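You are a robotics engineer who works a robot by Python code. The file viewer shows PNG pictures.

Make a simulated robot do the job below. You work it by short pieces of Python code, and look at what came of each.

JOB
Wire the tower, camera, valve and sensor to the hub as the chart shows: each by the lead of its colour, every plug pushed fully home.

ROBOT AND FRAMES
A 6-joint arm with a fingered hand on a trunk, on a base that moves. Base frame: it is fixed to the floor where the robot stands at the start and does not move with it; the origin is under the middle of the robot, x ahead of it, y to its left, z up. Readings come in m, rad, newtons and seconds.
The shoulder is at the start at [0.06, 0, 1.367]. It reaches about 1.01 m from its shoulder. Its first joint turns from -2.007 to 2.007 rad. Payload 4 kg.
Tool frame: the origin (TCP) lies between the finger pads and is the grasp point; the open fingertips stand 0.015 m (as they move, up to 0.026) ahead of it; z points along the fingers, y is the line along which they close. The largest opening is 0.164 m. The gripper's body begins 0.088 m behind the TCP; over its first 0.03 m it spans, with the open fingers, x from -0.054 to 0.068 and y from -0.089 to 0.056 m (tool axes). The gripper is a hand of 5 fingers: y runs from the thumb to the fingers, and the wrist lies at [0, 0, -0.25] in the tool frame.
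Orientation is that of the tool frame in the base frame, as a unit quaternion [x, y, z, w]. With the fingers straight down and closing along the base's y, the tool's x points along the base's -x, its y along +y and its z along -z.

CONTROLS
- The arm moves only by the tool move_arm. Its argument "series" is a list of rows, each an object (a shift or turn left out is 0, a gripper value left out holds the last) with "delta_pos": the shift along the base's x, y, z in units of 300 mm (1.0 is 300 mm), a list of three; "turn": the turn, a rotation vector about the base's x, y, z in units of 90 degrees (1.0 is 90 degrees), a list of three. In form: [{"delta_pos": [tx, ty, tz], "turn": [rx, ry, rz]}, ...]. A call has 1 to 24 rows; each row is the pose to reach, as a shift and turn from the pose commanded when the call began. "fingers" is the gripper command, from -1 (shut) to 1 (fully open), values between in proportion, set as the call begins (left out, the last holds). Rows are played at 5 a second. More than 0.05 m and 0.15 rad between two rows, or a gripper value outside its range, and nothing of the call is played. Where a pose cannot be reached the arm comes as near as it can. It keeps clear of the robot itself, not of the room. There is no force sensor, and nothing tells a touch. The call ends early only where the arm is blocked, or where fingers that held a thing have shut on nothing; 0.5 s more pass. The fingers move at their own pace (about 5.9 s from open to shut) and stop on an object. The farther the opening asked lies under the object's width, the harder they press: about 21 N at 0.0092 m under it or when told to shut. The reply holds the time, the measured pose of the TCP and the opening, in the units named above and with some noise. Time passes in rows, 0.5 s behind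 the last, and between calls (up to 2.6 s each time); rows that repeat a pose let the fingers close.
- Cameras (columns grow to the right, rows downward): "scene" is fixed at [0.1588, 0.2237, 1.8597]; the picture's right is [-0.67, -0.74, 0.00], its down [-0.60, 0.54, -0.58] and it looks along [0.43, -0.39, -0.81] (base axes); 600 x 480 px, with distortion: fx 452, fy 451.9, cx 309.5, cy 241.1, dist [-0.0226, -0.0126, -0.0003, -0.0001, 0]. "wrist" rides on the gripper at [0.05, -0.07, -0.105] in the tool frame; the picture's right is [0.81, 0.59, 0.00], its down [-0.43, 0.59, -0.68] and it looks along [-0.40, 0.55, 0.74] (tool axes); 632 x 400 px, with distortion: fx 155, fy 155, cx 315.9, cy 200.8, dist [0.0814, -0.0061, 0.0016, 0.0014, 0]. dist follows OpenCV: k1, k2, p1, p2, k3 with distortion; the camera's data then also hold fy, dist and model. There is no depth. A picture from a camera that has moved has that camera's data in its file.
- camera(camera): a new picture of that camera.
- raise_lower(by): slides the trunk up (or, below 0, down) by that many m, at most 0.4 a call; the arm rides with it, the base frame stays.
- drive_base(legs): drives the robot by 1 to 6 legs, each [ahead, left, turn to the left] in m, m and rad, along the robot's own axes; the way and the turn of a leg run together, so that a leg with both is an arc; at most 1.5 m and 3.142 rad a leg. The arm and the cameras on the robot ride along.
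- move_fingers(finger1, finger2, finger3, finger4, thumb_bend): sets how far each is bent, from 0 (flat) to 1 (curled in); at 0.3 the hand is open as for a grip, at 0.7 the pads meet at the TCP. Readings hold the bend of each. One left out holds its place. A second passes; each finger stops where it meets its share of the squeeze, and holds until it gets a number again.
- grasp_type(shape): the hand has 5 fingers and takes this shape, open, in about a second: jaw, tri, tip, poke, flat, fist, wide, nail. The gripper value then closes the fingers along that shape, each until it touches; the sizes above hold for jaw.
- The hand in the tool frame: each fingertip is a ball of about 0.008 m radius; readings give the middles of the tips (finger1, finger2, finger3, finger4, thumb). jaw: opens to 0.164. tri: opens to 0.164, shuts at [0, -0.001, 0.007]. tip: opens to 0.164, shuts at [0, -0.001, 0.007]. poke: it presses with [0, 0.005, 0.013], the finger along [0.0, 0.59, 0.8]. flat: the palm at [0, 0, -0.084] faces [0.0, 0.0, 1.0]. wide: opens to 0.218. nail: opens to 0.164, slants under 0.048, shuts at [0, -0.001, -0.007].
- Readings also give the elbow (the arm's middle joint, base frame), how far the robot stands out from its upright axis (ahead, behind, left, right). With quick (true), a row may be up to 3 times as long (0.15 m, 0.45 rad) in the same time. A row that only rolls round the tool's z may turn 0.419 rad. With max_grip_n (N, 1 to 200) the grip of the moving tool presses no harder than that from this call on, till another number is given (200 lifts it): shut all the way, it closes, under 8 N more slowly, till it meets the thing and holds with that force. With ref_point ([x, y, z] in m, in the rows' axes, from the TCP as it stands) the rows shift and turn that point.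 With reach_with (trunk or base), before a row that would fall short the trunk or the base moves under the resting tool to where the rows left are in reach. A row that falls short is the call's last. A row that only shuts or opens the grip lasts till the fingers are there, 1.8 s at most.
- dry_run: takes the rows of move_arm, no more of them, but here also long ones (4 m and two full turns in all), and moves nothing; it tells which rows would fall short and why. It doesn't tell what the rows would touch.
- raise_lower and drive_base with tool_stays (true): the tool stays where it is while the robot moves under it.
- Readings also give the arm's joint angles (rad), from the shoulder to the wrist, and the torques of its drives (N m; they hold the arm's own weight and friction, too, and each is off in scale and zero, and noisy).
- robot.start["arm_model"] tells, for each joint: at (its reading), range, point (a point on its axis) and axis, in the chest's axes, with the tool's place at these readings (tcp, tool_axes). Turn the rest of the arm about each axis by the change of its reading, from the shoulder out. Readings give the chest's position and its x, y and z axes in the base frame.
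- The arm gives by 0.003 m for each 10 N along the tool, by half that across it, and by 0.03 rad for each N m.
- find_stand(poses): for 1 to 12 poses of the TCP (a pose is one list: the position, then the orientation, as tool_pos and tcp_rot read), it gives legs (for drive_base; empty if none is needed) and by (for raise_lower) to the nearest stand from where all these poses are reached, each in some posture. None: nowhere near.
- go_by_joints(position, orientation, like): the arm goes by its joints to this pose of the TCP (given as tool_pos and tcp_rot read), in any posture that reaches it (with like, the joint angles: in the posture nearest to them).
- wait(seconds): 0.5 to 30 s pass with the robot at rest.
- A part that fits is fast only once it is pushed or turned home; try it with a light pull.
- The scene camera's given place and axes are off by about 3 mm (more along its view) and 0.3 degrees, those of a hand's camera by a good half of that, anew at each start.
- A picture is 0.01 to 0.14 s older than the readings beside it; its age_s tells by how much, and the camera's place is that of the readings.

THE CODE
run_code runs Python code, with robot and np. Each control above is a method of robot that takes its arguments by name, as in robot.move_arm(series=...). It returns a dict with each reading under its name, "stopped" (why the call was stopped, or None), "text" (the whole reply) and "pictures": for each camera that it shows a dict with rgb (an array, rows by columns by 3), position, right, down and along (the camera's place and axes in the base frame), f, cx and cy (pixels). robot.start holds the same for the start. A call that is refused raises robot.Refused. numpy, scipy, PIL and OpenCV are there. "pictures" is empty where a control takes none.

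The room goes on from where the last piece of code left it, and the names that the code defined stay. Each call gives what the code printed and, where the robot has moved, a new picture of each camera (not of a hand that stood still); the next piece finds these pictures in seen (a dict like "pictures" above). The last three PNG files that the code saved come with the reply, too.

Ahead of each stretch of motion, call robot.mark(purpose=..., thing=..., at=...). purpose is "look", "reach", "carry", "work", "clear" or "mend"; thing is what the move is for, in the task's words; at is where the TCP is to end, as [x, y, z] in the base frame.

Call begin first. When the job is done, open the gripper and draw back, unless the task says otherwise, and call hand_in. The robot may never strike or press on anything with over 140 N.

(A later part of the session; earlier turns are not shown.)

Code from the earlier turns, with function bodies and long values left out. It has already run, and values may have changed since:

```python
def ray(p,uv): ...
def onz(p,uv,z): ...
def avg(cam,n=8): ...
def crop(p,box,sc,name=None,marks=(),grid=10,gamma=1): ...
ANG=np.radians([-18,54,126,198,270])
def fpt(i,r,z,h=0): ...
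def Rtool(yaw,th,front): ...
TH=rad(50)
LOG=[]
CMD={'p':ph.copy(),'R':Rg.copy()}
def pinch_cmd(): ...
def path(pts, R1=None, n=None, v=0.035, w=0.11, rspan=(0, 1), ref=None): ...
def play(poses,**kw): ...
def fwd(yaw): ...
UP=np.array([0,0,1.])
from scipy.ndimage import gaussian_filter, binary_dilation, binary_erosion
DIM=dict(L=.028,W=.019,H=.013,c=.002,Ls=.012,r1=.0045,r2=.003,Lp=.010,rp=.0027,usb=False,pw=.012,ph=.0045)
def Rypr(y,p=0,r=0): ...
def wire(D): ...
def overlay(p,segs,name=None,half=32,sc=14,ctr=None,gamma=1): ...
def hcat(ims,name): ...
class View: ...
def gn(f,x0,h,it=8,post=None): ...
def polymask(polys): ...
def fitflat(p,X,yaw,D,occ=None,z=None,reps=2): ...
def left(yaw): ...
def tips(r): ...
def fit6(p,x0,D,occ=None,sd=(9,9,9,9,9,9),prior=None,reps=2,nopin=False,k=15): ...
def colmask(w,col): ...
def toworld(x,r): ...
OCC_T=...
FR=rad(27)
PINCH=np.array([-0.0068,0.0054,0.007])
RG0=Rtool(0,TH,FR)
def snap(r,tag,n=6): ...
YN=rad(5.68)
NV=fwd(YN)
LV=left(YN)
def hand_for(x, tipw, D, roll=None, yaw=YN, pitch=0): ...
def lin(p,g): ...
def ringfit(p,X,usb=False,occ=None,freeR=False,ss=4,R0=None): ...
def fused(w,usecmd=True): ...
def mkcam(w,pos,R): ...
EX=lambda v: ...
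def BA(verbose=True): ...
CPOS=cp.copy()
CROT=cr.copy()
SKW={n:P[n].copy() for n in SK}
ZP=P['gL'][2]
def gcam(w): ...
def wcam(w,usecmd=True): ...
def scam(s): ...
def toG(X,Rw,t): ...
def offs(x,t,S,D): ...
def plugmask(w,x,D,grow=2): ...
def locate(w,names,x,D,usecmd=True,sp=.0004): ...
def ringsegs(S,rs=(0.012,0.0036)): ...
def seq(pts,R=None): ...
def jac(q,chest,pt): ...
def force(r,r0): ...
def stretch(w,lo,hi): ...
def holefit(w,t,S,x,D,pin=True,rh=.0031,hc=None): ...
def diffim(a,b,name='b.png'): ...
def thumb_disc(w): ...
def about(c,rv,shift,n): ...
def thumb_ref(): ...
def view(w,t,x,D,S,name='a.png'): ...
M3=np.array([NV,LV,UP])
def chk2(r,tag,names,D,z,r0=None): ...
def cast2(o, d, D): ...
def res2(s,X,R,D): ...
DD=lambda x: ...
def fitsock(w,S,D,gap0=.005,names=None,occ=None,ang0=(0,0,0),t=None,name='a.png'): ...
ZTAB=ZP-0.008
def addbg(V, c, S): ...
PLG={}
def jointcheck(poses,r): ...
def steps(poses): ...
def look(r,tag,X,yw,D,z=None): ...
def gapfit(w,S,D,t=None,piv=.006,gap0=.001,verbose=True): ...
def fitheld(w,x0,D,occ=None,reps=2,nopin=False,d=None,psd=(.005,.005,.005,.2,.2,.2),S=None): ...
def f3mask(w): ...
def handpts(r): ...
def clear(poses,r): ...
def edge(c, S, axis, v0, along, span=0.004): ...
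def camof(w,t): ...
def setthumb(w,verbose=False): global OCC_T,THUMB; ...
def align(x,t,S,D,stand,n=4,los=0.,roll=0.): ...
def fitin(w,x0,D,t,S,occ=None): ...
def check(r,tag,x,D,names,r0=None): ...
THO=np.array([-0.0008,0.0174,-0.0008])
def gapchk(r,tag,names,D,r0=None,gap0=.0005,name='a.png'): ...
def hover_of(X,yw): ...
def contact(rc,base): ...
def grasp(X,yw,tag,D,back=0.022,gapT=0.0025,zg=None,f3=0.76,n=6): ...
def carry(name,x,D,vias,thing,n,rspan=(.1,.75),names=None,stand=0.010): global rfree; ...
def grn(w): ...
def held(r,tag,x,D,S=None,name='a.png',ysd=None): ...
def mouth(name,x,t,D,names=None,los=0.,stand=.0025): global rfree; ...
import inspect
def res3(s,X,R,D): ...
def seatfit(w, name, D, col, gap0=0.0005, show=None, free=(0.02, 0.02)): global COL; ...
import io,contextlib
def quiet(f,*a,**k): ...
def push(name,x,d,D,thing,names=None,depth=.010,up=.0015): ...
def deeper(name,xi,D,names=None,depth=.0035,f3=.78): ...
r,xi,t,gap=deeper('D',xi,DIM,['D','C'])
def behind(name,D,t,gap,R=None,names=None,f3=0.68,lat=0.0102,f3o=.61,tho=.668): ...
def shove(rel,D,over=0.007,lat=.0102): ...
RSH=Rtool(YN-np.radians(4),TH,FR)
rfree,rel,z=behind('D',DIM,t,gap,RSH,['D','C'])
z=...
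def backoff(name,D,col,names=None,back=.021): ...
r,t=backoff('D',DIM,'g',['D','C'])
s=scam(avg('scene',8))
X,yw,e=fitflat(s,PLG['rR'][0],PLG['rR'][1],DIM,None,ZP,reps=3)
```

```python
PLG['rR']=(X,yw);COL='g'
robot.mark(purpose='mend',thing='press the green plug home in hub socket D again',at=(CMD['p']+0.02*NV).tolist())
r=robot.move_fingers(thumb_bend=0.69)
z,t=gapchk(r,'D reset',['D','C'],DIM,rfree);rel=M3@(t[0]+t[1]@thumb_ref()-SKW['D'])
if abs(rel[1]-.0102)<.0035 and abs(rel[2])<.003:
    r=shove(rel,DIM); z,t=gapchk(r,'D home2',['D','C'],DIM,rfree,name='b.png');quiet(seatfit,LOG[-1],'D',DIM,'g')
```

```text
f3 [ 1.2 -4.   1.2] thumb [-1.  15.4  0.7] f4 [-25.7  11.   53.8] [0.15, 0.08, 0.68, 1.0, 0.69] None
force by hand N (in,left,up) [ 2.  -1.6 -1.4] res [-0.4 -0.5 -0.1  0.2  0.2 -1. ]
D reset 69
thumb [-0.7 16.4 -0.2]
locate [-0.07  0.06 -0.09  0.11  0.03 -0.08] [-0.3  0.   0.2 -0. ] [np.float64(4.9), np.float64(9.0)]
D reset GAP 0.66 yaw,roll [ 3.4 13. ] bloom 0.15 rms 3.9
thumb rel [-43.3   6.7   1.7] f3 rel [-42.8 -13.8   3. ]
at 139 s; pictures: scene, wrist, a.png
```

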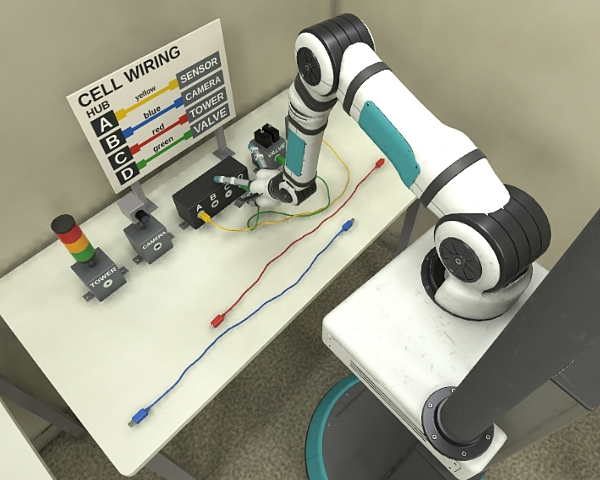

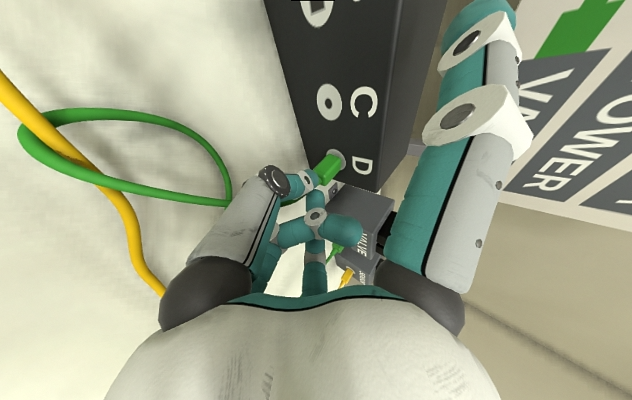

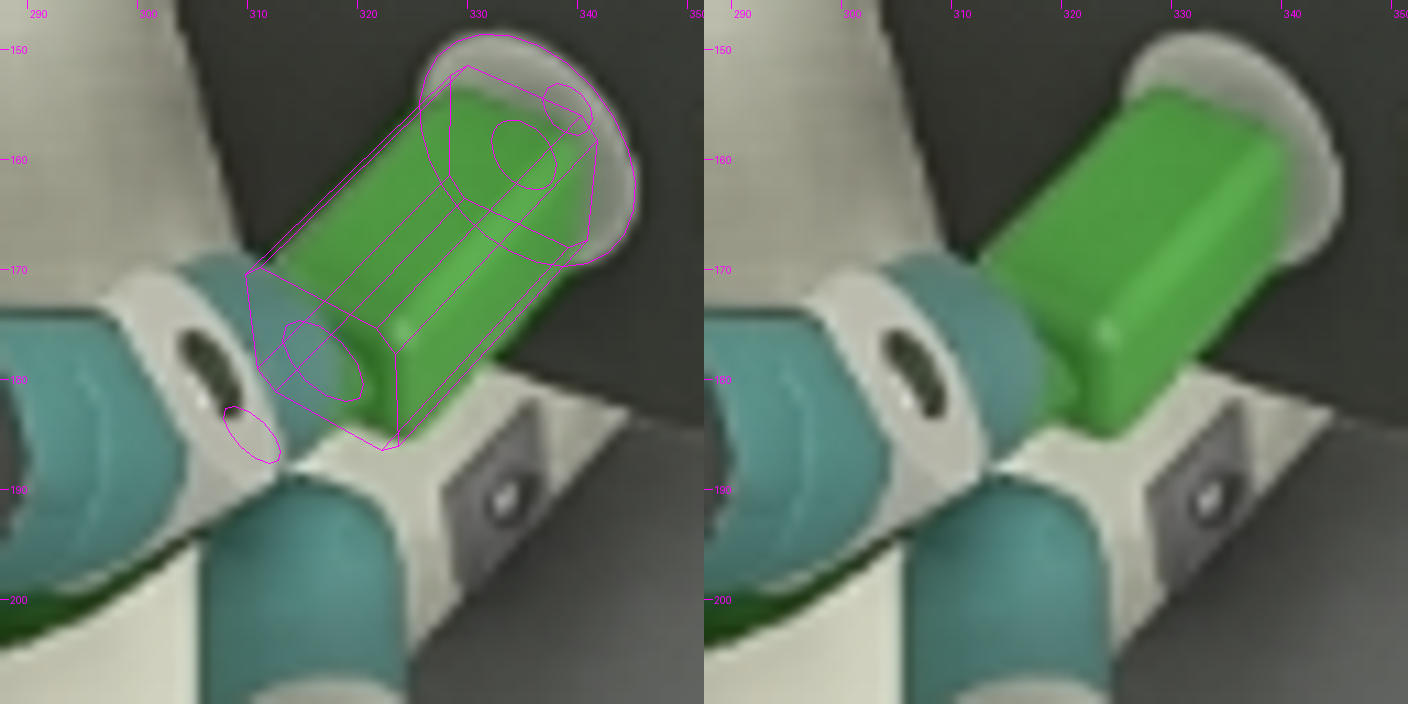

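```python
r=robot.move_fingers(thumb_bend=0.686,finger3=0.674)
z,t=gapchk(r,'D reset2',['D','C'],DIM,rfree);rel=M3@(t[0]+t[1]@thumb_ref()-SKW['D']);f3r=M3@(t[0]+t[1]@r['fingertips'][2]-SKW['D'])
lat=(rel[1]-f3r[1])/2;print(lat)
if .0095<lat<.012:
    r=shove(rel,DIM,lat=lat); z,t=gapchk(r,'D home2',['D','C'],DIM,rfree,name='b.png');quiet(seatfit,LOG[-1],'D',DIM,'g')
```

```text
f3 [ 0.6 -5.7  0.2] thumb [-1.4 19.7 -2.6] f4 [-25.7  11.   53.8] [0.15, 0.08, 0.67, 1.0, 0.68] None
force by hand N (in,left,up) [-1.3 -0.2  2.1] res [ 0.3 -0.3 -0.1 -0.2  0.1  0.5]
D reset2 70
thumb [-1.5 19.7 -1.8]
locate [ 0.18 -0.02  0.84  0.05 -0.16 -0.1 ] [ 0.2  0.4  0.  -0.2] [np.float64(4.0), np.float64(8.7)]
D reset2 GAP 0.28 yaw,roll [ 1.8 13.6] bloom 0.15 rms 4.2
thumb rel [-43.9   9.3   0. ] f3 rel [-43.6 -16.2   2. ]
0.012747018420254668
at 140 s; pictures: scene, wrist, a.png
```

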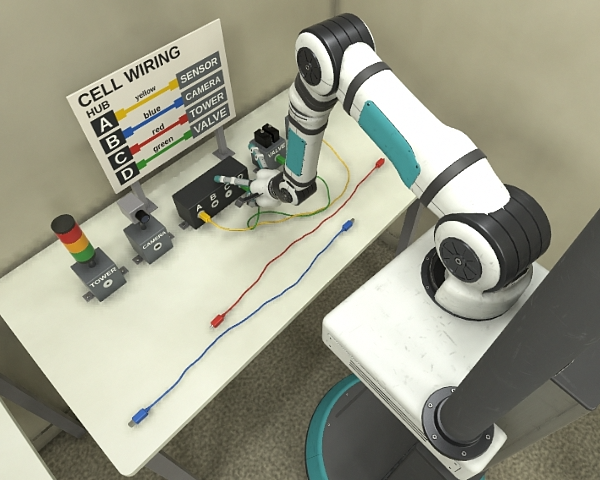

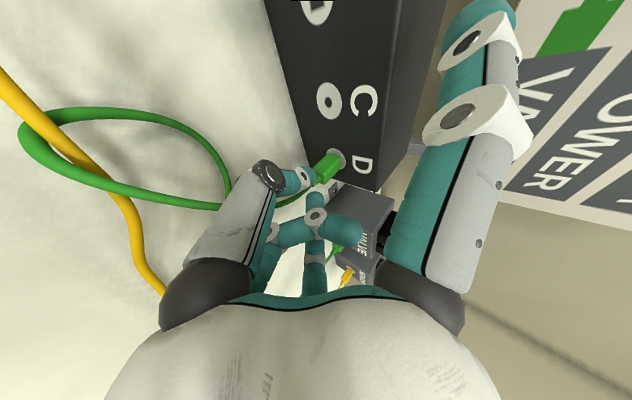

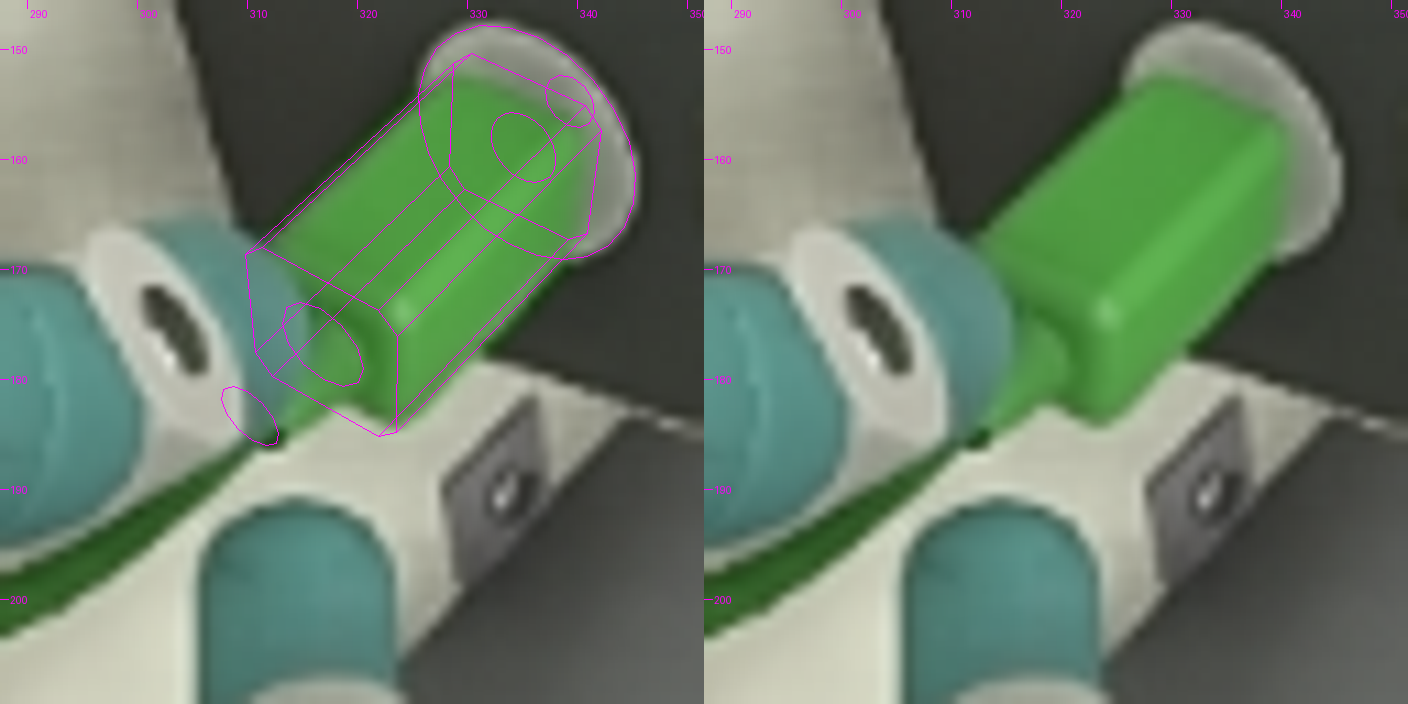

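```python
robot.mark(purpose='clear',thing='green plug in hub socket D',at=(CMD['p']-0.008*NV+0.004*LV+0.004*UP).tolist())
r=robot.move_fingers(finger3=0.60);b=pinch_cmd()
r=play(seq([b+0.003*LV-0.002*NV,b+0.004*LV-0.008*NV+0.004*UP]))
z,t=gapchk(r,'D free2',['D','C'],DIM,rfree);quiet(seatfit,LOG[-1],'D',DIM,'g')
X,yw=PLG['rR'];b=pinch_cmd();h=hover_of(X,yw)
ps=path([b-0.02*NV+0.03*UP,np.array([0.83,-0.32,0.975]),np.array([0.785,-0.48,0.95]),h-0.035*fwd(yw)+0.022*UP,h],Rtool(yw,TH,FR),n=20,rspan=(.08,.95));steps(ps);jointcheck(ps,r);clear(ps,r)
print(onz(s,(348,175),ZTAB+.003),onz(s,(335,152),ZTAB+.003))
```

```text
t 141.2 stopped None err mm [-0.6  0.6  1.5] rot err [ 0.0008 -0.0017 -0.0027] tq [-0.15, -23.35, 0.27, -4.91, 0.09, -0.93, 0.14]
f3 [ -0.7 -19.9  -0. ] thumb [-2.1 18.8 -2.5] f4 [-25.7  11.   53.8] [0.15, 0.08, 0.6, 1.0, 0.68] None
force by hand N (in,left,up) [ 2.4 -0.3 -2. ] res [-0.5 -0.6 -0.1  0.2  0.3 -1.3]
D free2 71
thumb [-1.4 19.4 -1.7]
locate [-0.1  -0.61  0.35  0.07 -0.06 -0.2 ] [-0.1  0.2  0.2 -0. ] [np.float64(5.2), np.float64(6.8)]
D free2 GAP 0.16 yaw,roll [ 1.9 13.2] bloom 0.14 rms 4.3
thumb rel [-52.6  13.4   4.7] f3 rel [-54.6 -25.8   6.3]
D free2 D SEAT gap 0.49 yaw,roll,pitch [ 1.5 13.3 -1. ] bloom 0.14 rms 4.3
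20 rows; max step 0.028 0.1035059134391485
q min [ 0.07  0.95  1.48 -0.14 -0.77  0.64  0.  ] max [ 0.38  1.31  2.08  1.36 -0.71  1.13  0.  ] step [0.03 0.04 0.08 0.1  0.01 0.06 0.  ]
clearance [(('f1', 'hub'), 32), (('f1d', 'hub'), 48), (('th', 'hub'), 51), (('f3', 'hub'), 52)]
[ 0.7967 -0.5073  0.8638] [ 0.8952 -0.5475  0.8638]
at 141 s; pictures: scene, wrist, a.png
```

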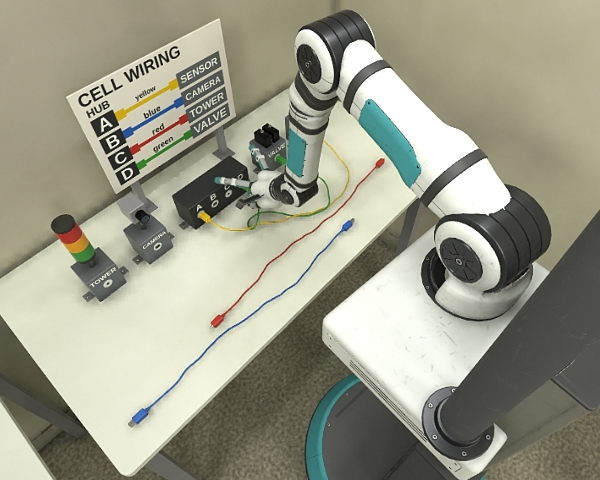

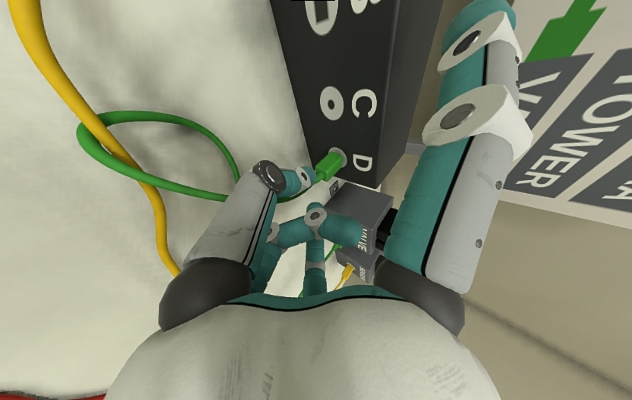

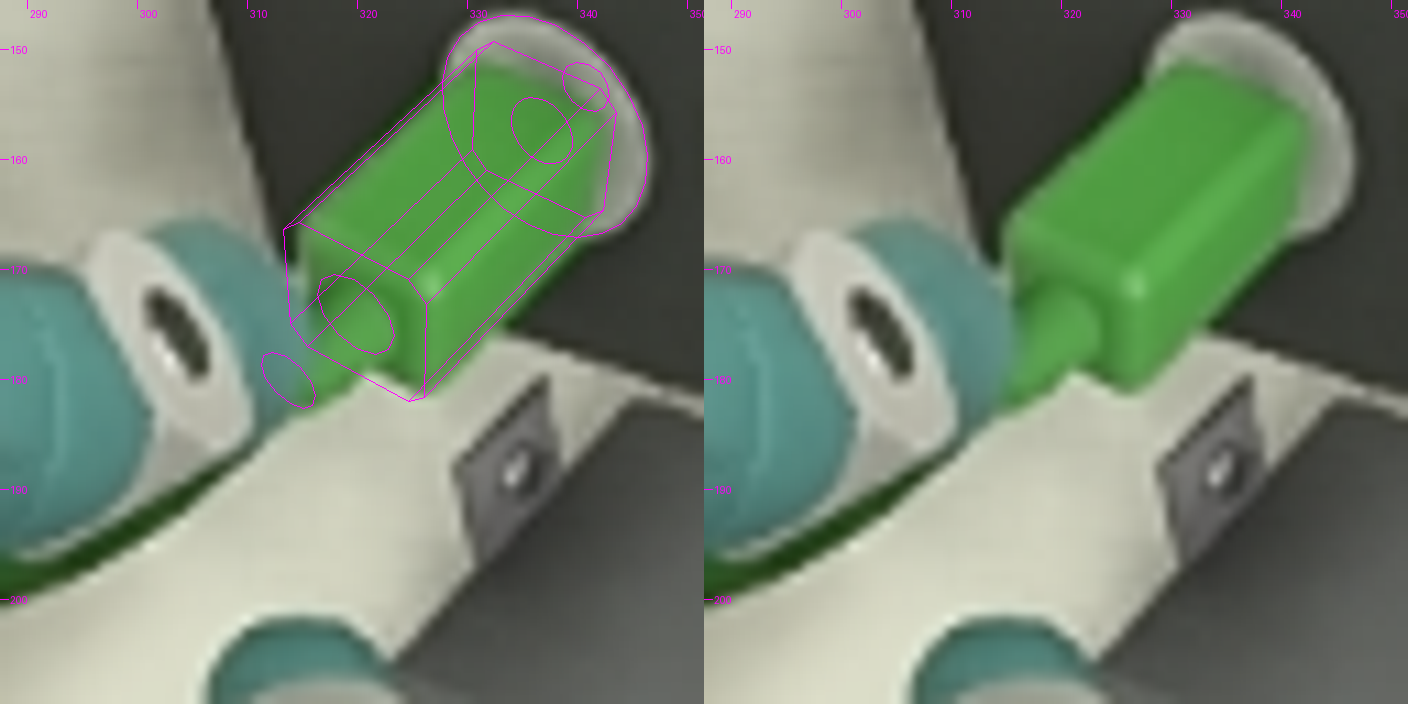

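```python
w=LOG[62];c=mkcam(w,CPOS,CROT)
def plx(uv,x): d_=ray(c,np.array(uv,float));return CPOS+d_*(x-CPOS[0])/d_[0]
J2=plx((305.6,178.3),.012);J1=plx((272.5,179),.0135);print(J2,J1,'tip',PINCH+RG0.T@THO)
for nm,J in(('J2',J2),('J1',J1)):
    print(nm,'thumb',(RG0@(np.r_[0,J[1:]]-PINCH)*1000).round(1))
crop(w,(200,130,380,300),6,'a.png',gamma=.7)
```

```text
[ 0.012  -0.0248 -0.0194] [ 0.0135 -0.0475 -0.048 ] tip [ 0.0001 -0.0106  0.0069]
J2 thumb [-25.1  30.   11.1]
J1 thumb [-53.7  50.3  21.6]
at 141 s; pictures: a.png
```

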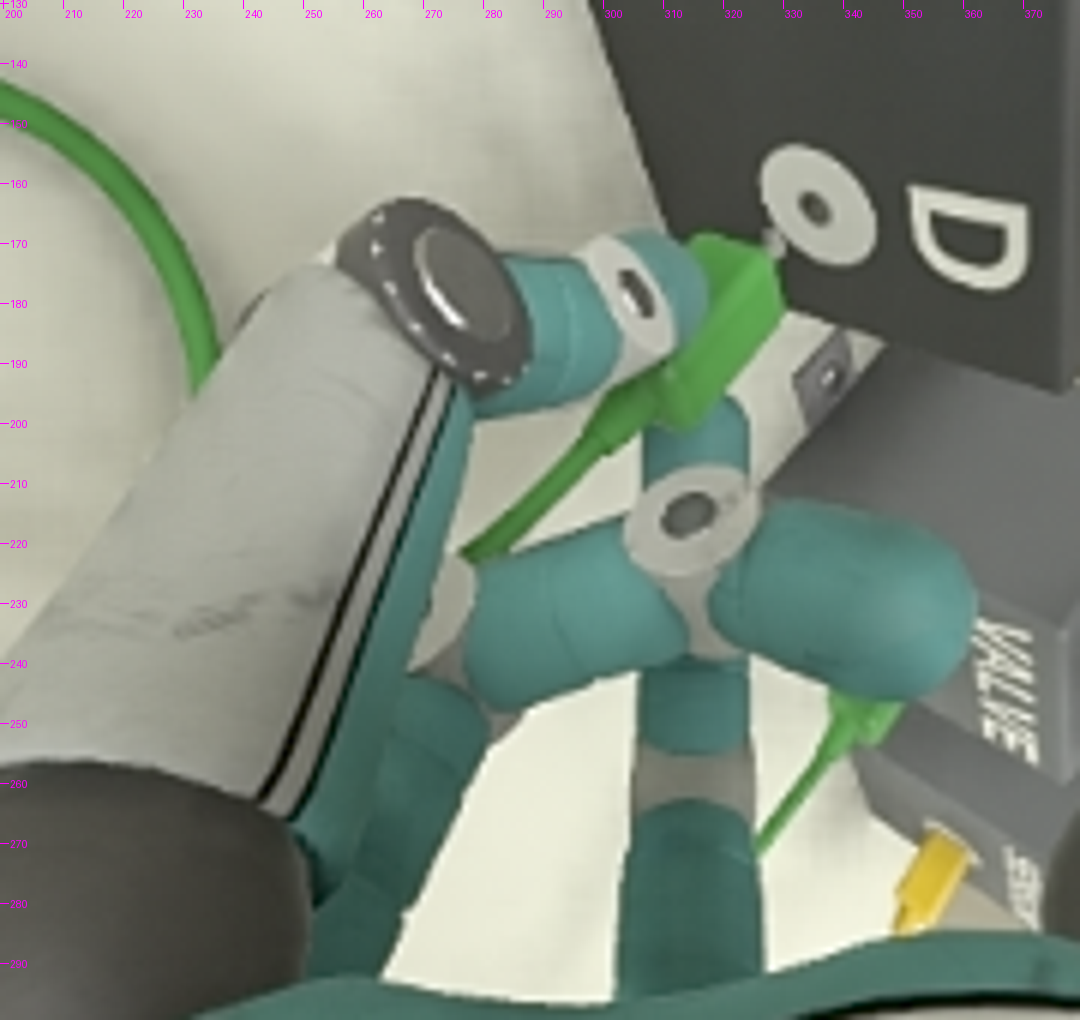

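```python
def chain(i,tip):
    # joints of finger i, from the thumb's measured shape turned about the base joint
    a=ANG[i];rt=tip[0]*np.cos(a)+tip[1]*np.sin(a);B0=np.array([.038,-.095]);T0=np.array([.0106,.0069])-B0;T1=np.array([rt,tip[2]])-B0
    q=complex(*T1)/complex(*T0);o=[]
    for J,k in(((.0248,-.0194),.85),((.0475,-.048),.7)):
        v=complex(*(np.array(J)-B0))*q**k;o.append(fpt(i,B0[0]+v.real,B0[1]+v.imag))
    return [np.array(tip)]+o+[fpt(i,*B0)]
for i in(62,71,66):
    print(LOG[i]['tag'],[(RG0@(p_-PINCH)*1000).round(0) for p_ in chain(2,np.array(LOG[i]['r']['fingertips'][2]))])
def nbclear(ps,ft,name,D):
    S=SKW[name];res={}
    for p,R in ps:
        for i,nm in((2,'f3'),(4,'th')):
            ch=chain(i,np.array(ft[i]));rad=[.008,.0095,.011,.014]
            for j in range(3):
                for u in np.linspace(0,1,7):
                    q=M3@(p+R@((1-u)*ch[j]+u*ch[j+1])-S);rr=(1-u)*rad[j]+u*rad[j+1]
                    db=np.linalg.norm(np.maximum(np.abs(q+[D['L']/2,0,0])-[D['L']/2,D['W']/2,D['H']/2],0))-rr
                    dc=np.linalg.norm(q-[np.clip(q[0],-D['L']-.06,-D['L']),0,0])-rr-.003
                    res[nm,'body']=min(res.get((nm,'body'),9),db);res[nm,'cord']=min(res.get((nm,'cord'),9),dc)
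    print('to',name,{k:round(v*1000,1) for k,v in res.items()});return res
sh=SKW['C']-SKW['D']
for i,j in((62,62),(65,65),(65,71),(66,71),(66,66),(67,67),(71,71)):
    t_=LOG[i]['t'];print(LOG[i]['tag'],LOG[j]['r']['bend']);nbclear([(t_[0]+sh,t_[1])],LOG[j]['r']['fingertips'],'D',DIM);nbclear([(t_[0],t_[1])],LOG[j]['r']['fingertips'],'C',DIM)
```

```text
D pre [array([  2., -12.,   0.]), array([-21., -22.,  16.]), array([-45., -42.,  33.]), array([-80., -30.,  64.])]
D free2 [array([ -1., -20.,  -0.]), array([-22., -27.,  16.]), array([-47., -44.,  33.]), array([-80., -30.,  64.])]
D behind [array([ 2., -4.,  1.]), array([-20., -17.,  16.]), array([-45., -39.,  32.]), array([-80., -30.,  64.])]
D pre [0.15, 0.08, 0.64, 1.0, 0.69]
to D {('f3', 'body'): np.float64(22.6), ('f3', 'cord'): np.float64(18.2), ('th', 'body'): np.float64(49.7), ('th', 'cord'): np.float64(53.1)}
to C {('f3', 'body'): np.float64(49.9), ('f3', 'cord'): np.float64(53.4), ('th', 'body'): np.float64(22.6), ('th', 'cord'): np.float64(10.7)}
D in2 [0.15, 0.08, 0.64, 1.0, 0.69]
to D {('f3', 'body'): np.float64(16.9), ('f3', 'cord'): np.float64(20.7), ('th', 'body'): np.float64(47.8), ('th', 'cord'): np.float64(53.3)}
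to C {('f3', 'body'): np.float64(47.3), ('f3', 'cord'): np.float64(52.7), ('th', 'body'): np.float64(8.9), ('th', 'cord'): np.float64(4.4)}
D in2 [0.15, 0.08, 0.6, 1.0, 0.68]
to D {('f3', 'body'): np.float64(10.0), ('f3', 'cord'): np.float64(15.9), ('th', 'body'): np.float64(49.9), ('th', 'cord'): np.float64(55.3)}
to C {('f3', 'body'): np.float64(56.7), ('f3', 'cord'): np.float64(61.8), ('th', 'body'): np.float64(7.3), ('th', 'cord'): np.float64(3.5)}
D behind [0.15, 0.08, 0.6, 1.0, 0.68]
to D {('f3', 'body'): np.float64(14.4), ('f3', 'cord'): np.float64(10.1), ('th', 'body'): np.float64(47.5), ('th', 'cord'): np.float64(50.1)}
to C {('f3', 'body'): np.float64(63.8), ('f3', 'cord'): np.float64(66.6), ('th', 'body'): np.float64(26.4), ('th', 'cord'): np.float64(8.4)}
D behind [0.15, 0.08, 0.68, 1.0, 0.68]
to D {('f3', 'body'): np.float64(25.0), ('f3', 'cord'): np.float64(17.5), ('th', 'body'): np.float64(46.8), ('th', 'cord'): np.float64(49.4)}
to C {('f3', 'body'): np.float64(47.4), ('f3', 'cord'): np.float64(50.8), ('th', 'body'): np.float64(26.9), ('th', 'cord'): np.float64(8.7)}
D home [0.15, 0.08, 0.69, 1.0, 0.69]
to D {('f3', 'body'): np.float64(20.5), ('f3', 'cord'): np.float64(16.3), ('th', 'body'): np.float64(43.6), ('th', 'cord'): np.float64(48.3)}
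to C {('f3', 'body'): np.float64(45.2), ('f3', 'cord'): np.float64(49.9), ('th', 'body'): np.float64(21.9), ('th', 'cord'): np.float64(8.6)}
D free2 [0.15, 0.08, 0.6, 1.0, 0.68]
to D {('f3', 'body'): np.float64(21.6), ('f3', 'cord'): np.float64(13.7), ('th', 'body'): np.float64(51.8), ('th', 'cord'): np.float64(52.1)}
to C {('f3', 'body'): np.float64(64.2), ('f3', 'cord'): np.float64(65.0), ('th', 'body'): np.float64(29.3), ('th', 'cord'): np.float64(12.3)}
at 141 s; pictures: none, as the robot has not moved
```

```python
COL='r';robot.mark(purpose='reach',thing='right plug of the red lead',at=ps[-1][0].tolist())
r=play(ps);r=robot.move_fingers(thumb_bend=0.696);tips(r)
X,yw=look(r,'rR hover',X,yw,DIM)
```

```text
t 146.4 stopped None err mm [ 0.2  0.4 -0.4] rot err [-0.0045  0.0008  0.0003] tq [-0.18, -25.05, 0.23, -5.66, -0.13, -0.79, -0.03]
f3 [ -0.7 -19.9  -0. ] thumb [-1.1 16.8 -1.3] f4 [-25.7  11.   53.8] [0.15, 0.08, 0.6, 1.0, 0.69] None
rR hover 72
thumb [-0.9 17.5 -0.9]
[ 0.7685 -0.6271  0.8688] -81.26939807809481 4.2784061060727225 moved [-0.   1.5  0. ]
at 147 s; pictures: scene, wrist, a.png
```

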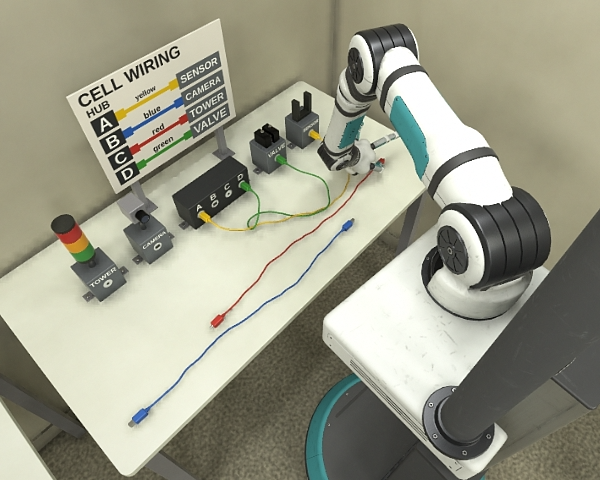

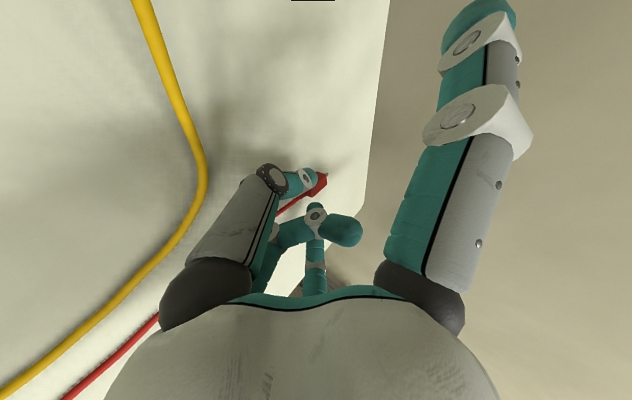

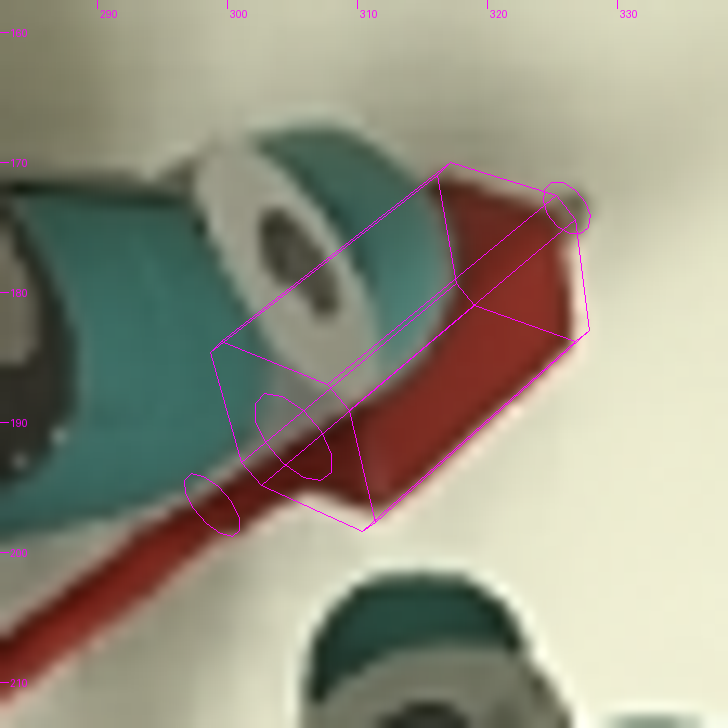

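```python
r,xa=grasp(X,yw,'rR',DIM,gapT=0.002,back=0.021)
xb=held(r,'rR gripped',xa+[.002,.004,0,.1,0,0],DIM)
```

```text
t 149.0 stopped None err mm [ 1.1 -1.4  0. ] rot err [-0.0046 -0.0004  0.0019] tq [-0.51, -25.34, 0.1, -5.7, -0.27, -0.8, 0.09]
f3 [ -0.7 -19.9  -0. ] thumb [-1.1 16.8 -1.3] f4 [-25.7  11.   53.8] [0.15, 0.08, 0.6, 1.0, 0.69] None
rR down 73
thumb [-1.  17.5 -0.8]
before [21.7 -0.4 -1.6] [-1.2 -0.2  0. ] 5.681167654382808
f3 [  2.9 -10.3   1.4] thumb [-1.4 18.1 -1.9] f4 [-25.7  11.   53.8] [0.15, 0.08, 0.64, 1.0, 0.69] None
150.2 [0.2, -24.56, 0.13, -5.53, -0.07, -0.6, -0.02]
rR gripped 74
thumb [-0.5 17.5 -1.2]
plug mm [23.43  4.26 -1.63] ypr deg [ 4.2 -0.1 -7.4] tip [31.4   4.84 -1.64] bloom 0.06 rms 4.6
at 150 s; pictures: scene, wrist, a.png
```

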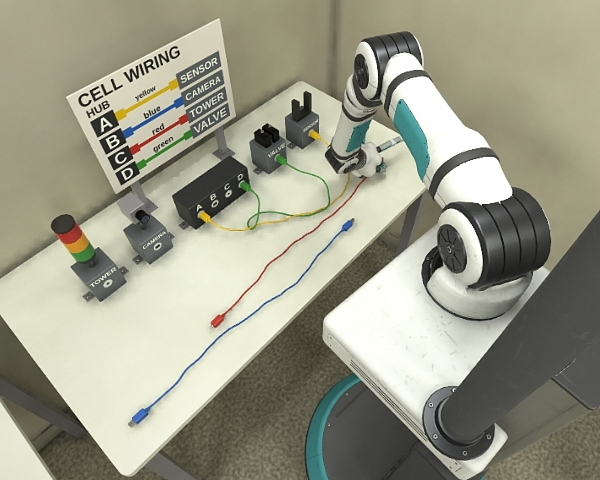

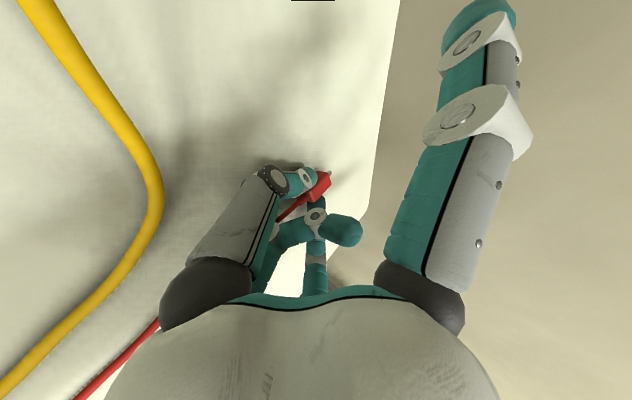

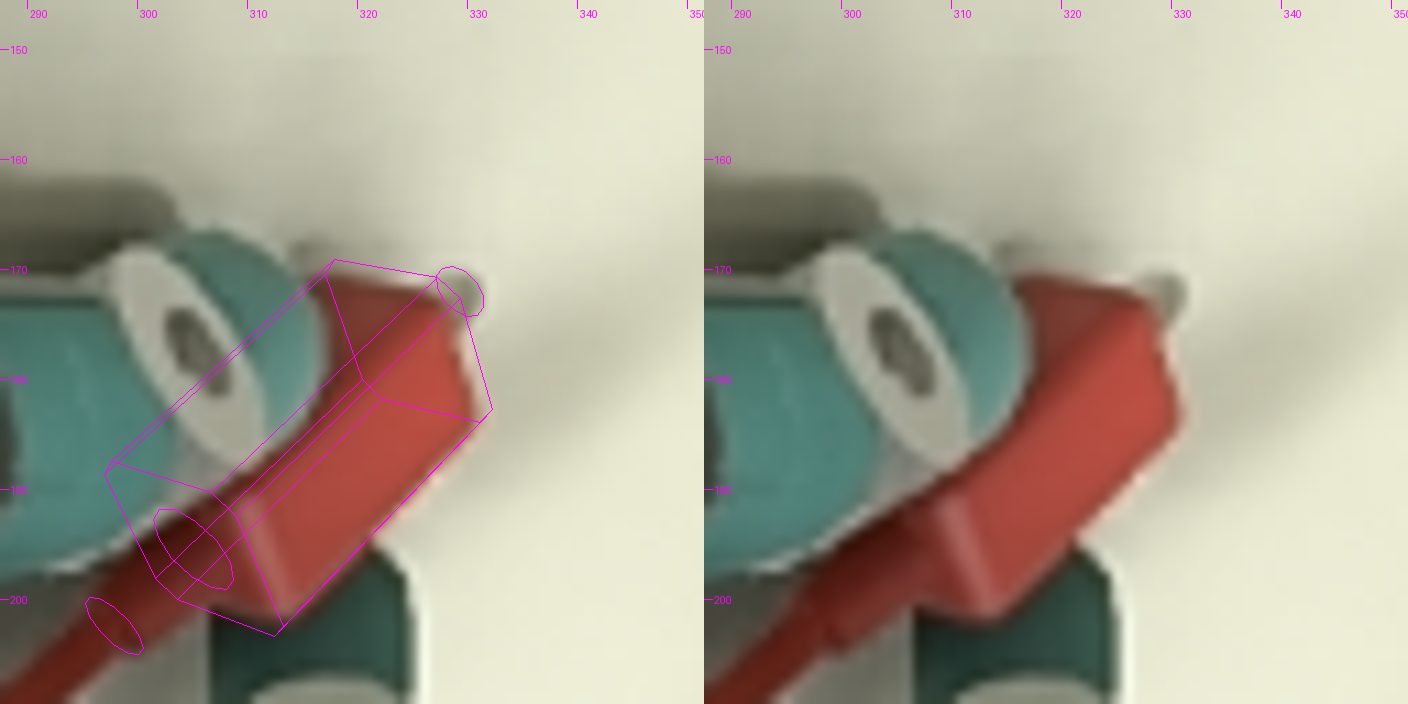

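```python
b=pinch_cmd();xb2=xb.copy();xb2[5]=np.radians(-3)
r,xe,t=carry('C',xb2,DIM,[b+[0.002,0.008,0.035],np.array([0.805,-0.48,0.975]),np.array([0.835,-0.3,0.985]),np.array([0.853,-0.195,0.94])],'red plug to hub socket C',24,rspan=(.08,.7),names=['C','B'])
view(LOG[-1],t,xe,DIM,SKW['C'])
```

```text
24 rows; max step 0.03 0.12126584332991326
q min [-0.02  0.92  1.47 -0.32 -0.79  0.64  0.  ] max [ 0.41  1.32  2.1   1.34 -0.68  1.22  0.  ] step [0.07 0.05 0.08 0.15 0.03 0.06 0.  ]
clearance [(('f3', 'hub'), 10), (('th', 'hub'), 12), (('f1', 'hub'), 20), (('f1d', 'hub'), 25)]
clearance [(('f1', 'hub'), 20), (('f1d', 'hub'), 30), (('f3', 'hub'), 32), (('th', 'hub'), 34)]
t 156.0 stopped None err mm [-0.2 -0.8  0.2] rot err [ 0.0008 -0.0028 -0.0006] tq [-0.3, -23.86, 0.41, -4.18, -0.03, -0.99, 0.12]
f3 [  2.5 -10.7   1.4] thumb [-1.4 18.1 -1.9] f4 [-25.7  11.   53.8] [0.15, 0.08, 0.65, 1.0, 0.69] None
C pre 75
thumb [-0.6 17.7 -1.2]
plug mm [23.65  4.48 -2.27] ypr deg [ 4.2 -2.9 -8. ] tip [31.61  5.07 -2.67] bloom 0.18 rms 3.7
locate [-0.01 -0.08  0.05  0.   -0.02 -0.04] [0. 0. 0. 0.] [np.float64(7.5), np.float64(9.2)]
tip-socket mm (in,left,up) [-10.54  -0.12  -0.78] ypr [ 0.2 -2.6 -5. ]
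bottom (-42.84, 43.3) R 0.012059975567643088
at 156 s; pictures: scene, wrist, a.png
```

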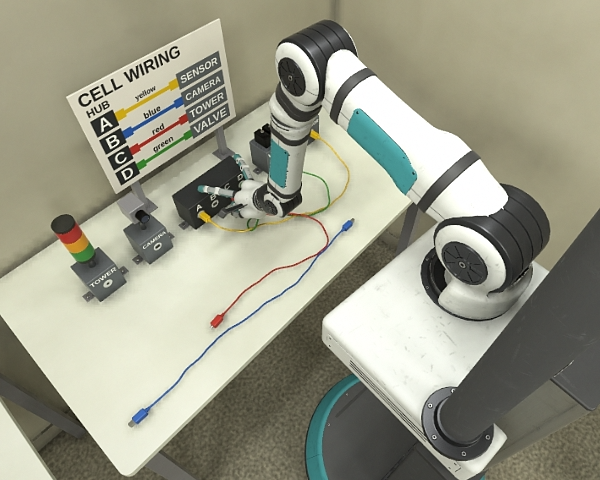

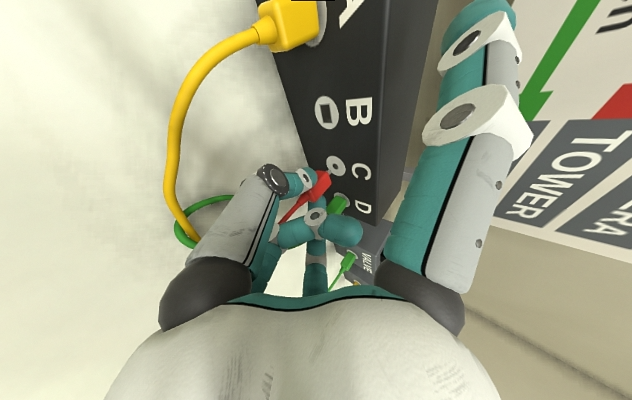

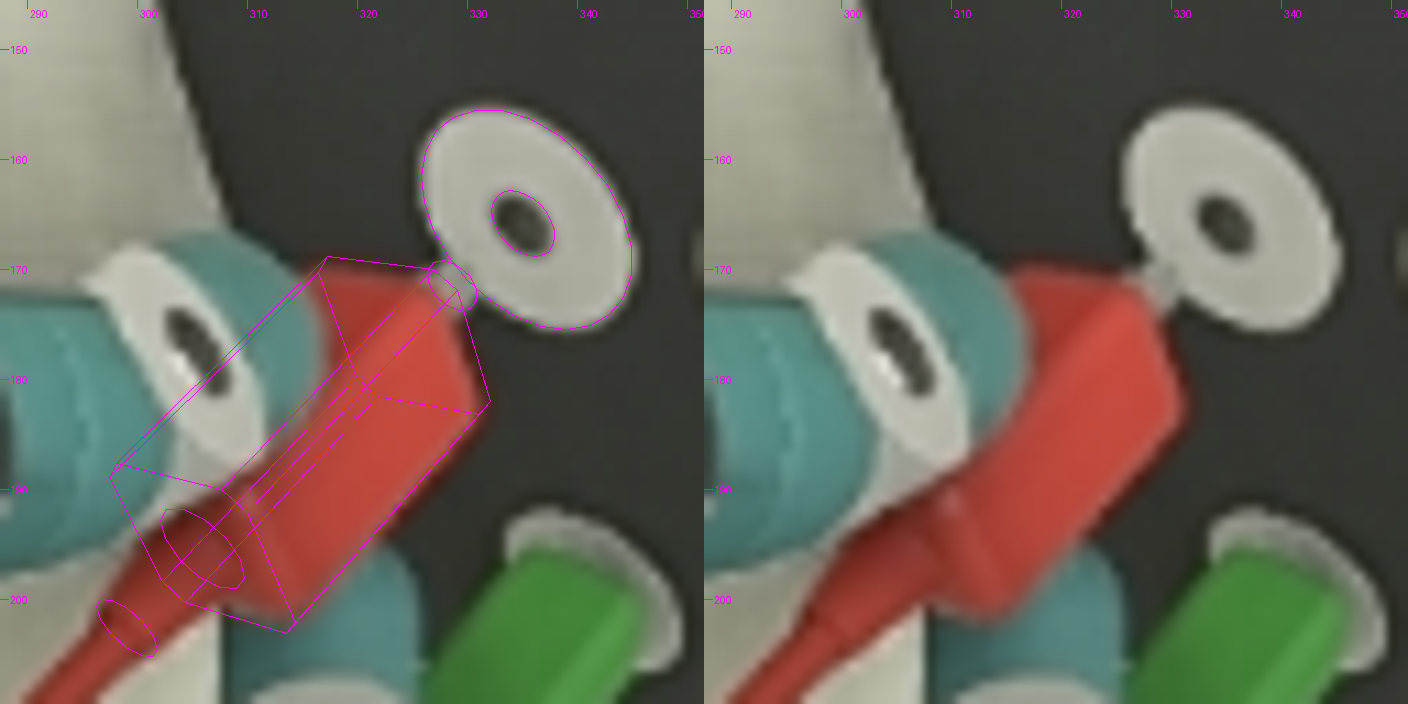

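```python
w=LOG[-1];S=SKW['C']
def multiseat(name,D,col,ws,gap0=.0005,occs=None,lat=.0004):
    # one plug pose from several pictures; each camera is tied to the ring in its own picture
    global COL
    c0=COL;COL=col;S=SKW[name];cams=[];oc=[]
    for w in ws:
        o=io.StringIO()
        with contextlib.redirect_stdout(o):
            setthumb(w);t=locate(w,[name],toG(S-gap0*NV,Rypr(YN),w.get('t') or fused(w,False)),D,False,.003)
        cams.append(camof(w,t));m=OCC_T|binary_dilation(colmask(w,'t')&~colmask(w,col),iterations=1)
        for c_ in 'ygrb':
            if c_!=col: m=m|binary_dilation(binary_erosion(colmask(w,c_)&(w['rgb'].max(-1)>60)),iterations=3)
        oc.append(m)
    def world(z): Rw=Rypr(YN+z[1],z[4],z[2]);return S+z[5]*LV+z[6]*UP+.004*NV-Rw[:,0]*(z[0]+.004),Rw
    z=np.r_[gap0,0,.1*(not D['usb']),0,0,0,0];Dz=lambda z:{**D,'W':D['W']+2*z[3],'H':D['H']+2*z[3]}
    for rep in range(3):
        Vs=[View(c,*world(z),D,m,nopin=True,ss=3,grow=2) for c,m in zip(cams,oc)]
        for V,c in zip(Vs,cams): addbg(V,c,S)
        z,e,sd=gn(lambda z:np.concatenate([V.res(*world(z),Dz(z)) for V in Vs]+[[z[2]*100,z[1]*15/.03,z[4]*15/.03,z[5]*30/lat,z[6]*30/lat]]),z,[2.5e-4,.01,.02,2e-4,.01,2e-4,2e-4],post=lambda:[V.reweight() for V in Vs])
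    print(name,[w['tag'] for w in ws],'gap',round(z[0]*1000,2),'yaw,roll,pitch',np.degrees(z[[1,2,4]]).round(1),'left,up',(z[5:]*1000).round(2),'bloom',round(z[3]*1000,2),'rms',round(e,1));COL=c0
    Xw,Rw=world(z);return z,cams,np.r_[Xw+wire(D)@Rw.T,ringsegs(S)]
zA,cA,sA=multiseat('A',DIM,'y',[w]);zD,cD,sD=multiseat('D',DIM,'g',[w]);multiseat('D',DIM,'g',[w,LOG[71]]);multiseat('valve',DIM,'g',[LOG[58]]);multiseat('sensor',DIM,'y',[LOG[42]])
hcat([overlay(cA[0],sA,half=32,sc=11,ctr=(300,32),gamma=.8),crop(w,(268,0,332,64),11,gamma=.8)],'a.png')
setthumb(w);COL='r'
for ysd in(.003,.2):
    x=fitheld(w,xe,DIM,nopin=False,S=S,reps=3,psd=(.005,.005,.005,ysd,.2,.2));offs(x,t,S,DIM)
    if ysd<.1: x1=x
```

```text
Traceback (most recent call last):
  File "code120", line 22, in <module>
    zA,cA,sA=multiseat('A',DIM,'y',[w]);zD,cD,sD=multiseat('D',DIM,'g',[w]);multiseat('D',DIM,'g',[w,LOG[71]]);multiseat('valve',DIM,'g',[LOG[58]]);multiseat('sensor',DIM,'y',[LOG[42]])
             ~~~~~~~~~^^^^^^^^^^^^^^^^^
  File "code120", line 9, in multiseat
    setthumb(w);t=locate(w,[name],toG(S-gap0*NV,Rypr(YN),w.get('t') or fused(w,False)),D,False,.003)
                  ~~~~~~^^^^^^^^^^^^^^^^^^^^^^^^^^^^^^^^^^^^^^^^^^^^^^^^^^^^^^^^^^^^^^^^^^^^^^^^^^^^
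  File "code36", line 11, in locate
    ob={n:ringfit(c,SKW[n],n in('B','camera'),occ) for n in names}
          ~~~~~~~^^^^^^^^^^^^^^^^^^^^^^^^^^^^^^^^^
  File "code33", line 14, in ringfit
    if occ is not None: m&=~occ[y0:y1,x0:x1]
                        ^^^^^^^^^^^^^^^^^^^^
ValueError: operands could not be broadcast together with shapes (105,51) (0,51) (105,51)
at 156 s; pictures: none, as the robot has not moved
```

```python
src=inspect.getsource(ringfit).replace("x0,y0=(uv.min(0)-3).astype(int);x1,y1=(uv.max(0)+4).astype(int)","x0,y0=np.maximum((uv.min(0)-3).astype(int),[0,4]);x1,y1=np.minimum((uv.max(0)+4).astype(int),p['rgb'].shape[1::-1])");exec(src);RINGSRC=src
zA,cA,sA=multiseat('A',DIM,'y',[w]);zD,cD,sD=multiseat('D',DIM,'g',[w]);multiseat('D',DIM,'g',[w,LOG[71]]);multiseat('valve',DIM,'g',[LOG[58]]);multiseat('sensor',DIM,'y',[LOG[42]])
hcat([overlay(cA[0],sA,half=32,sc=11,ctr=(300,32),gamma=.8),crop(w,(268,0,332,64),11,gamma=.8)],'a.png')
setthumb(w);COL='r'
for ysd in(.003,.2):
    x=fitheld(w,xe,DIM,nopin=False,S=S,reps=3,psd=(.005,.005,.005,ysd,.2,.2));offs(x,t,S,DIM)
    if ysd<.1: x1=x
```

```text
A ['C pre'] gap 1.44 yaw,roll,pitch [3.7 7.1 1.5] left,up [0.37 0.59] bloom 0.07 rms 5.5
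D ['C pre'] gap 0.16 yaw,roll,pitch [ 1.3 10.8 -1.8] left,up [-0.07  0.06] bloom 0.05 rms 3.3
D ['C pre', 'D free2'] gap 0.67 yaw,roll,pitch [ 0.9 13.5 -1.5] left,up [-0.15  0.07] bloom 0.15 rms 4.1
valve ['valve free'] gap -0.03 yaw,roll,pitch [-0.   6.3 -0.1] left,up [-0.06 -0.01] bloom 0.09 rms 3.5
sensor ['sensor free'] gap -0.44 yaw,roll,pitch [-0.6 10.2 -0.2] left,up [-0.18 -0.16] bloom 0.1 rms 4.5
thumb [-0.6 17.7 -1.2]
plug mm [23.73  4.48 -2.33] ypr deg [ 4.3 -2.5 -8.1] tip [31.7   5.08 -2.68] bloom 0.23 rms 3.9
tip-socket mm (in,left,up) [-10.45  -0.11  -0.79] ypr [ 0.3 -2.3 -5.1]
plug mm [23.36  5.13 -1.76] ypr deg [ 6.  -1.3 -7.8] tip [31.31  5.97 -1.95] bloom 0.18 rms 4.2
tip-socket mm (in,left,up) [-10.78   0.76  -0.01] ypr [ 1.9 -1.  -4.8]
at 156 s; pictures: a.png
```

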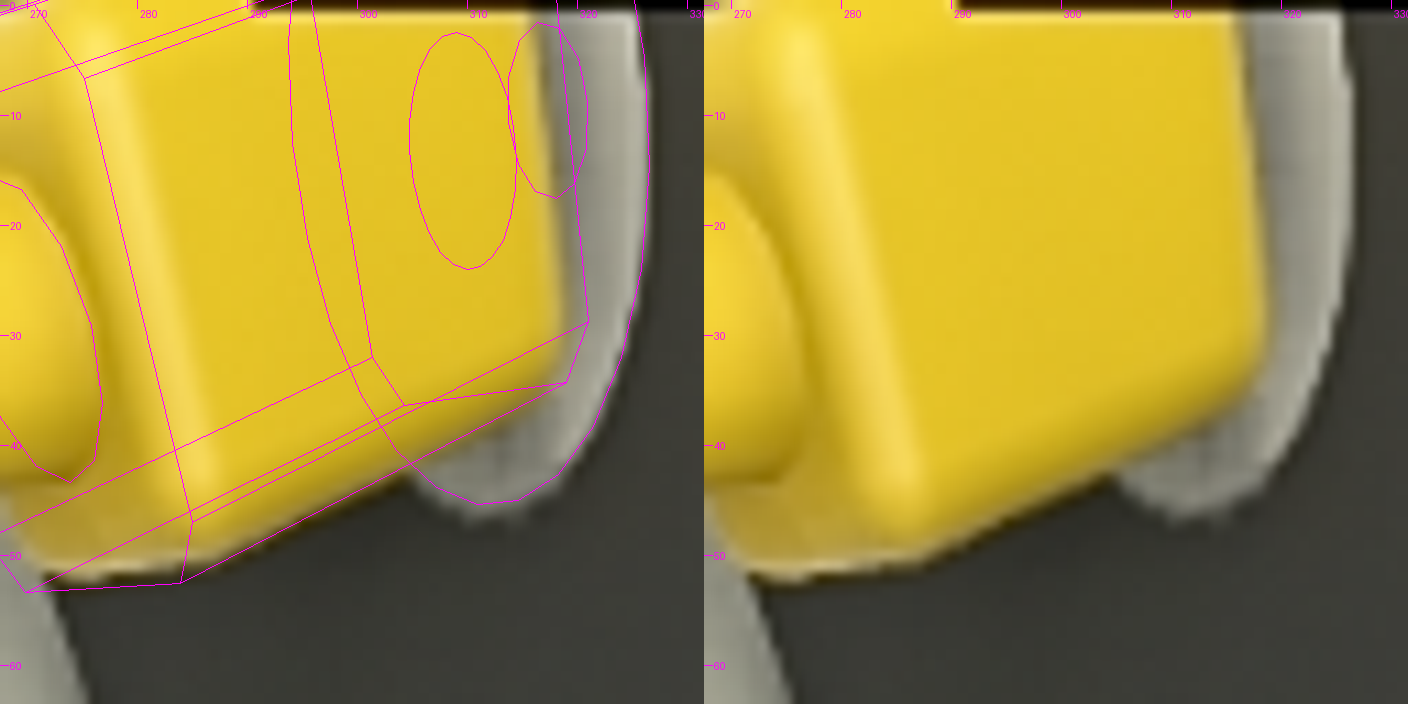

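```python
xe=.5*x1+.5*x
def mouth(name,x,t,D,names=None,los=0.,stand=.0025,roll=0.):
    global rfree
    S=SKW[name];r=play(align(x,t,S,D,stand,n=3,los=los,roll=roll));tips(r);rfree=r
    x=held(r,name+' mouth',x,D,S);t=locate(LOG[-1],names or [name],x,D);LOG[-1]['t']=t;d=offs(x,t,S,D);view(LOG[-1],t,x,D,S,'b.png');return r,x,t,d
r,xf,t,d=mouth('C',xe,t,DIM,names=['C','B'],roll=np.radians(-4));d=(d+offs(xe,t,S,DIM))/2
if abs(d@LV)<.0015 and abs(d[2])<.0015:
    r,xi,t,gap=push('C',xf,d,DIM,'red plug into hub socket C',['C','B'])
```

```text
t 156.9 stopped None err mm [-0.2  0.1  1.3] rot err [-0.0005 -0.0007  0.0023] tq [0.16, -23.71, 0.48, -4.76, 0.03, -1.09, 0.07]
f3 [  2.5 -10.7   1.4] thumb [-1.4 18.1 -1.9] f4 [-25.7  11.   53.8] [0.15, 0.08, 0.65, 1.0, 0.69] None
C mouth 76
thumb [-0.6 17.7 -1.2]
plug mm [23.45  4.77 -2.37] ypr deg [ 5.1 -2.7 -8.6] tip [31.41  5.48 -2.74] bloom 0.27 rms 4.4
locate [-0.51 -0.27 -0.12 -0.07  0.08 -0.14] [-0.1  0.7 -0.1 -0.2] [np.float64(7.9), np.float64(10.0)]
tip-socket mm (in,left,up) [-3.21  0.19 -0.24] ypr [ 0.1 -0.8 -4.6]
tip-socket mm (in,left,up) [-3.12  0.2   0.19] ypr [ 0.  -0.1 -4. ]
clearance [(('f3', 'hub'), 11), (('th', 'hub'), 12), (('f1', 'hub'), 22), (('f1d', 'hub'), 26)]
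t 158.3 stopped None err mm [-1.   0.2 -0.6] rot err [ 0.0003 -0.0009  0.0006] tq [-0.65, -25.8, 0.3, -5.53, 0.03, -1.35, 0.0]
f3 [ 1.4 -9.7  0.3] thumb [-1.4 18.1 -1.9] f4 [-25.7  11.   53.8] [0.15, 0.08, 0.65, 1.0, 0.69] None
force by hand N (in,left,up) [0.6 0.3 1.1] res [ 1.5  1.9  0.4 -0.8 -0.8  1. ]
C in 77
thumb [-0.6 17.8 -1.2]
locate [ 0.31 -0.43  0.47 -0.18 -0.08  0.16] [ 0.6 -0.2 -0.3  0.2] [np.float64(3.5), np.float64(11.2)]
plug mm [17.56  3.89 -3.33] ypr deg [ 3.3 -3.3 -3.8] tip [25.53  4.35 -3.79] bloom 0.12 rms 4.0
tip-socket mm (in,left,up) [ 3.75 -0.48 -0.39] ypr [-1.7 -1.6  0.2]
IN: plug mm [17.55  4.14 -3.1 ] [ 4.  -2.7 -3.3] gap,left,up [ 4.24 -0.09  0.01] ypr to socket [-1.1 -0.9  0.7] rms 4.0
C in GAP 3.93 yaw,roll [-0.  -0.5] bloom 0.12 rms 4.1
pinch rel [-22.2  -2.7   2.4]
at 159 s; pictures: scene, wrist, b.png, a.png
```

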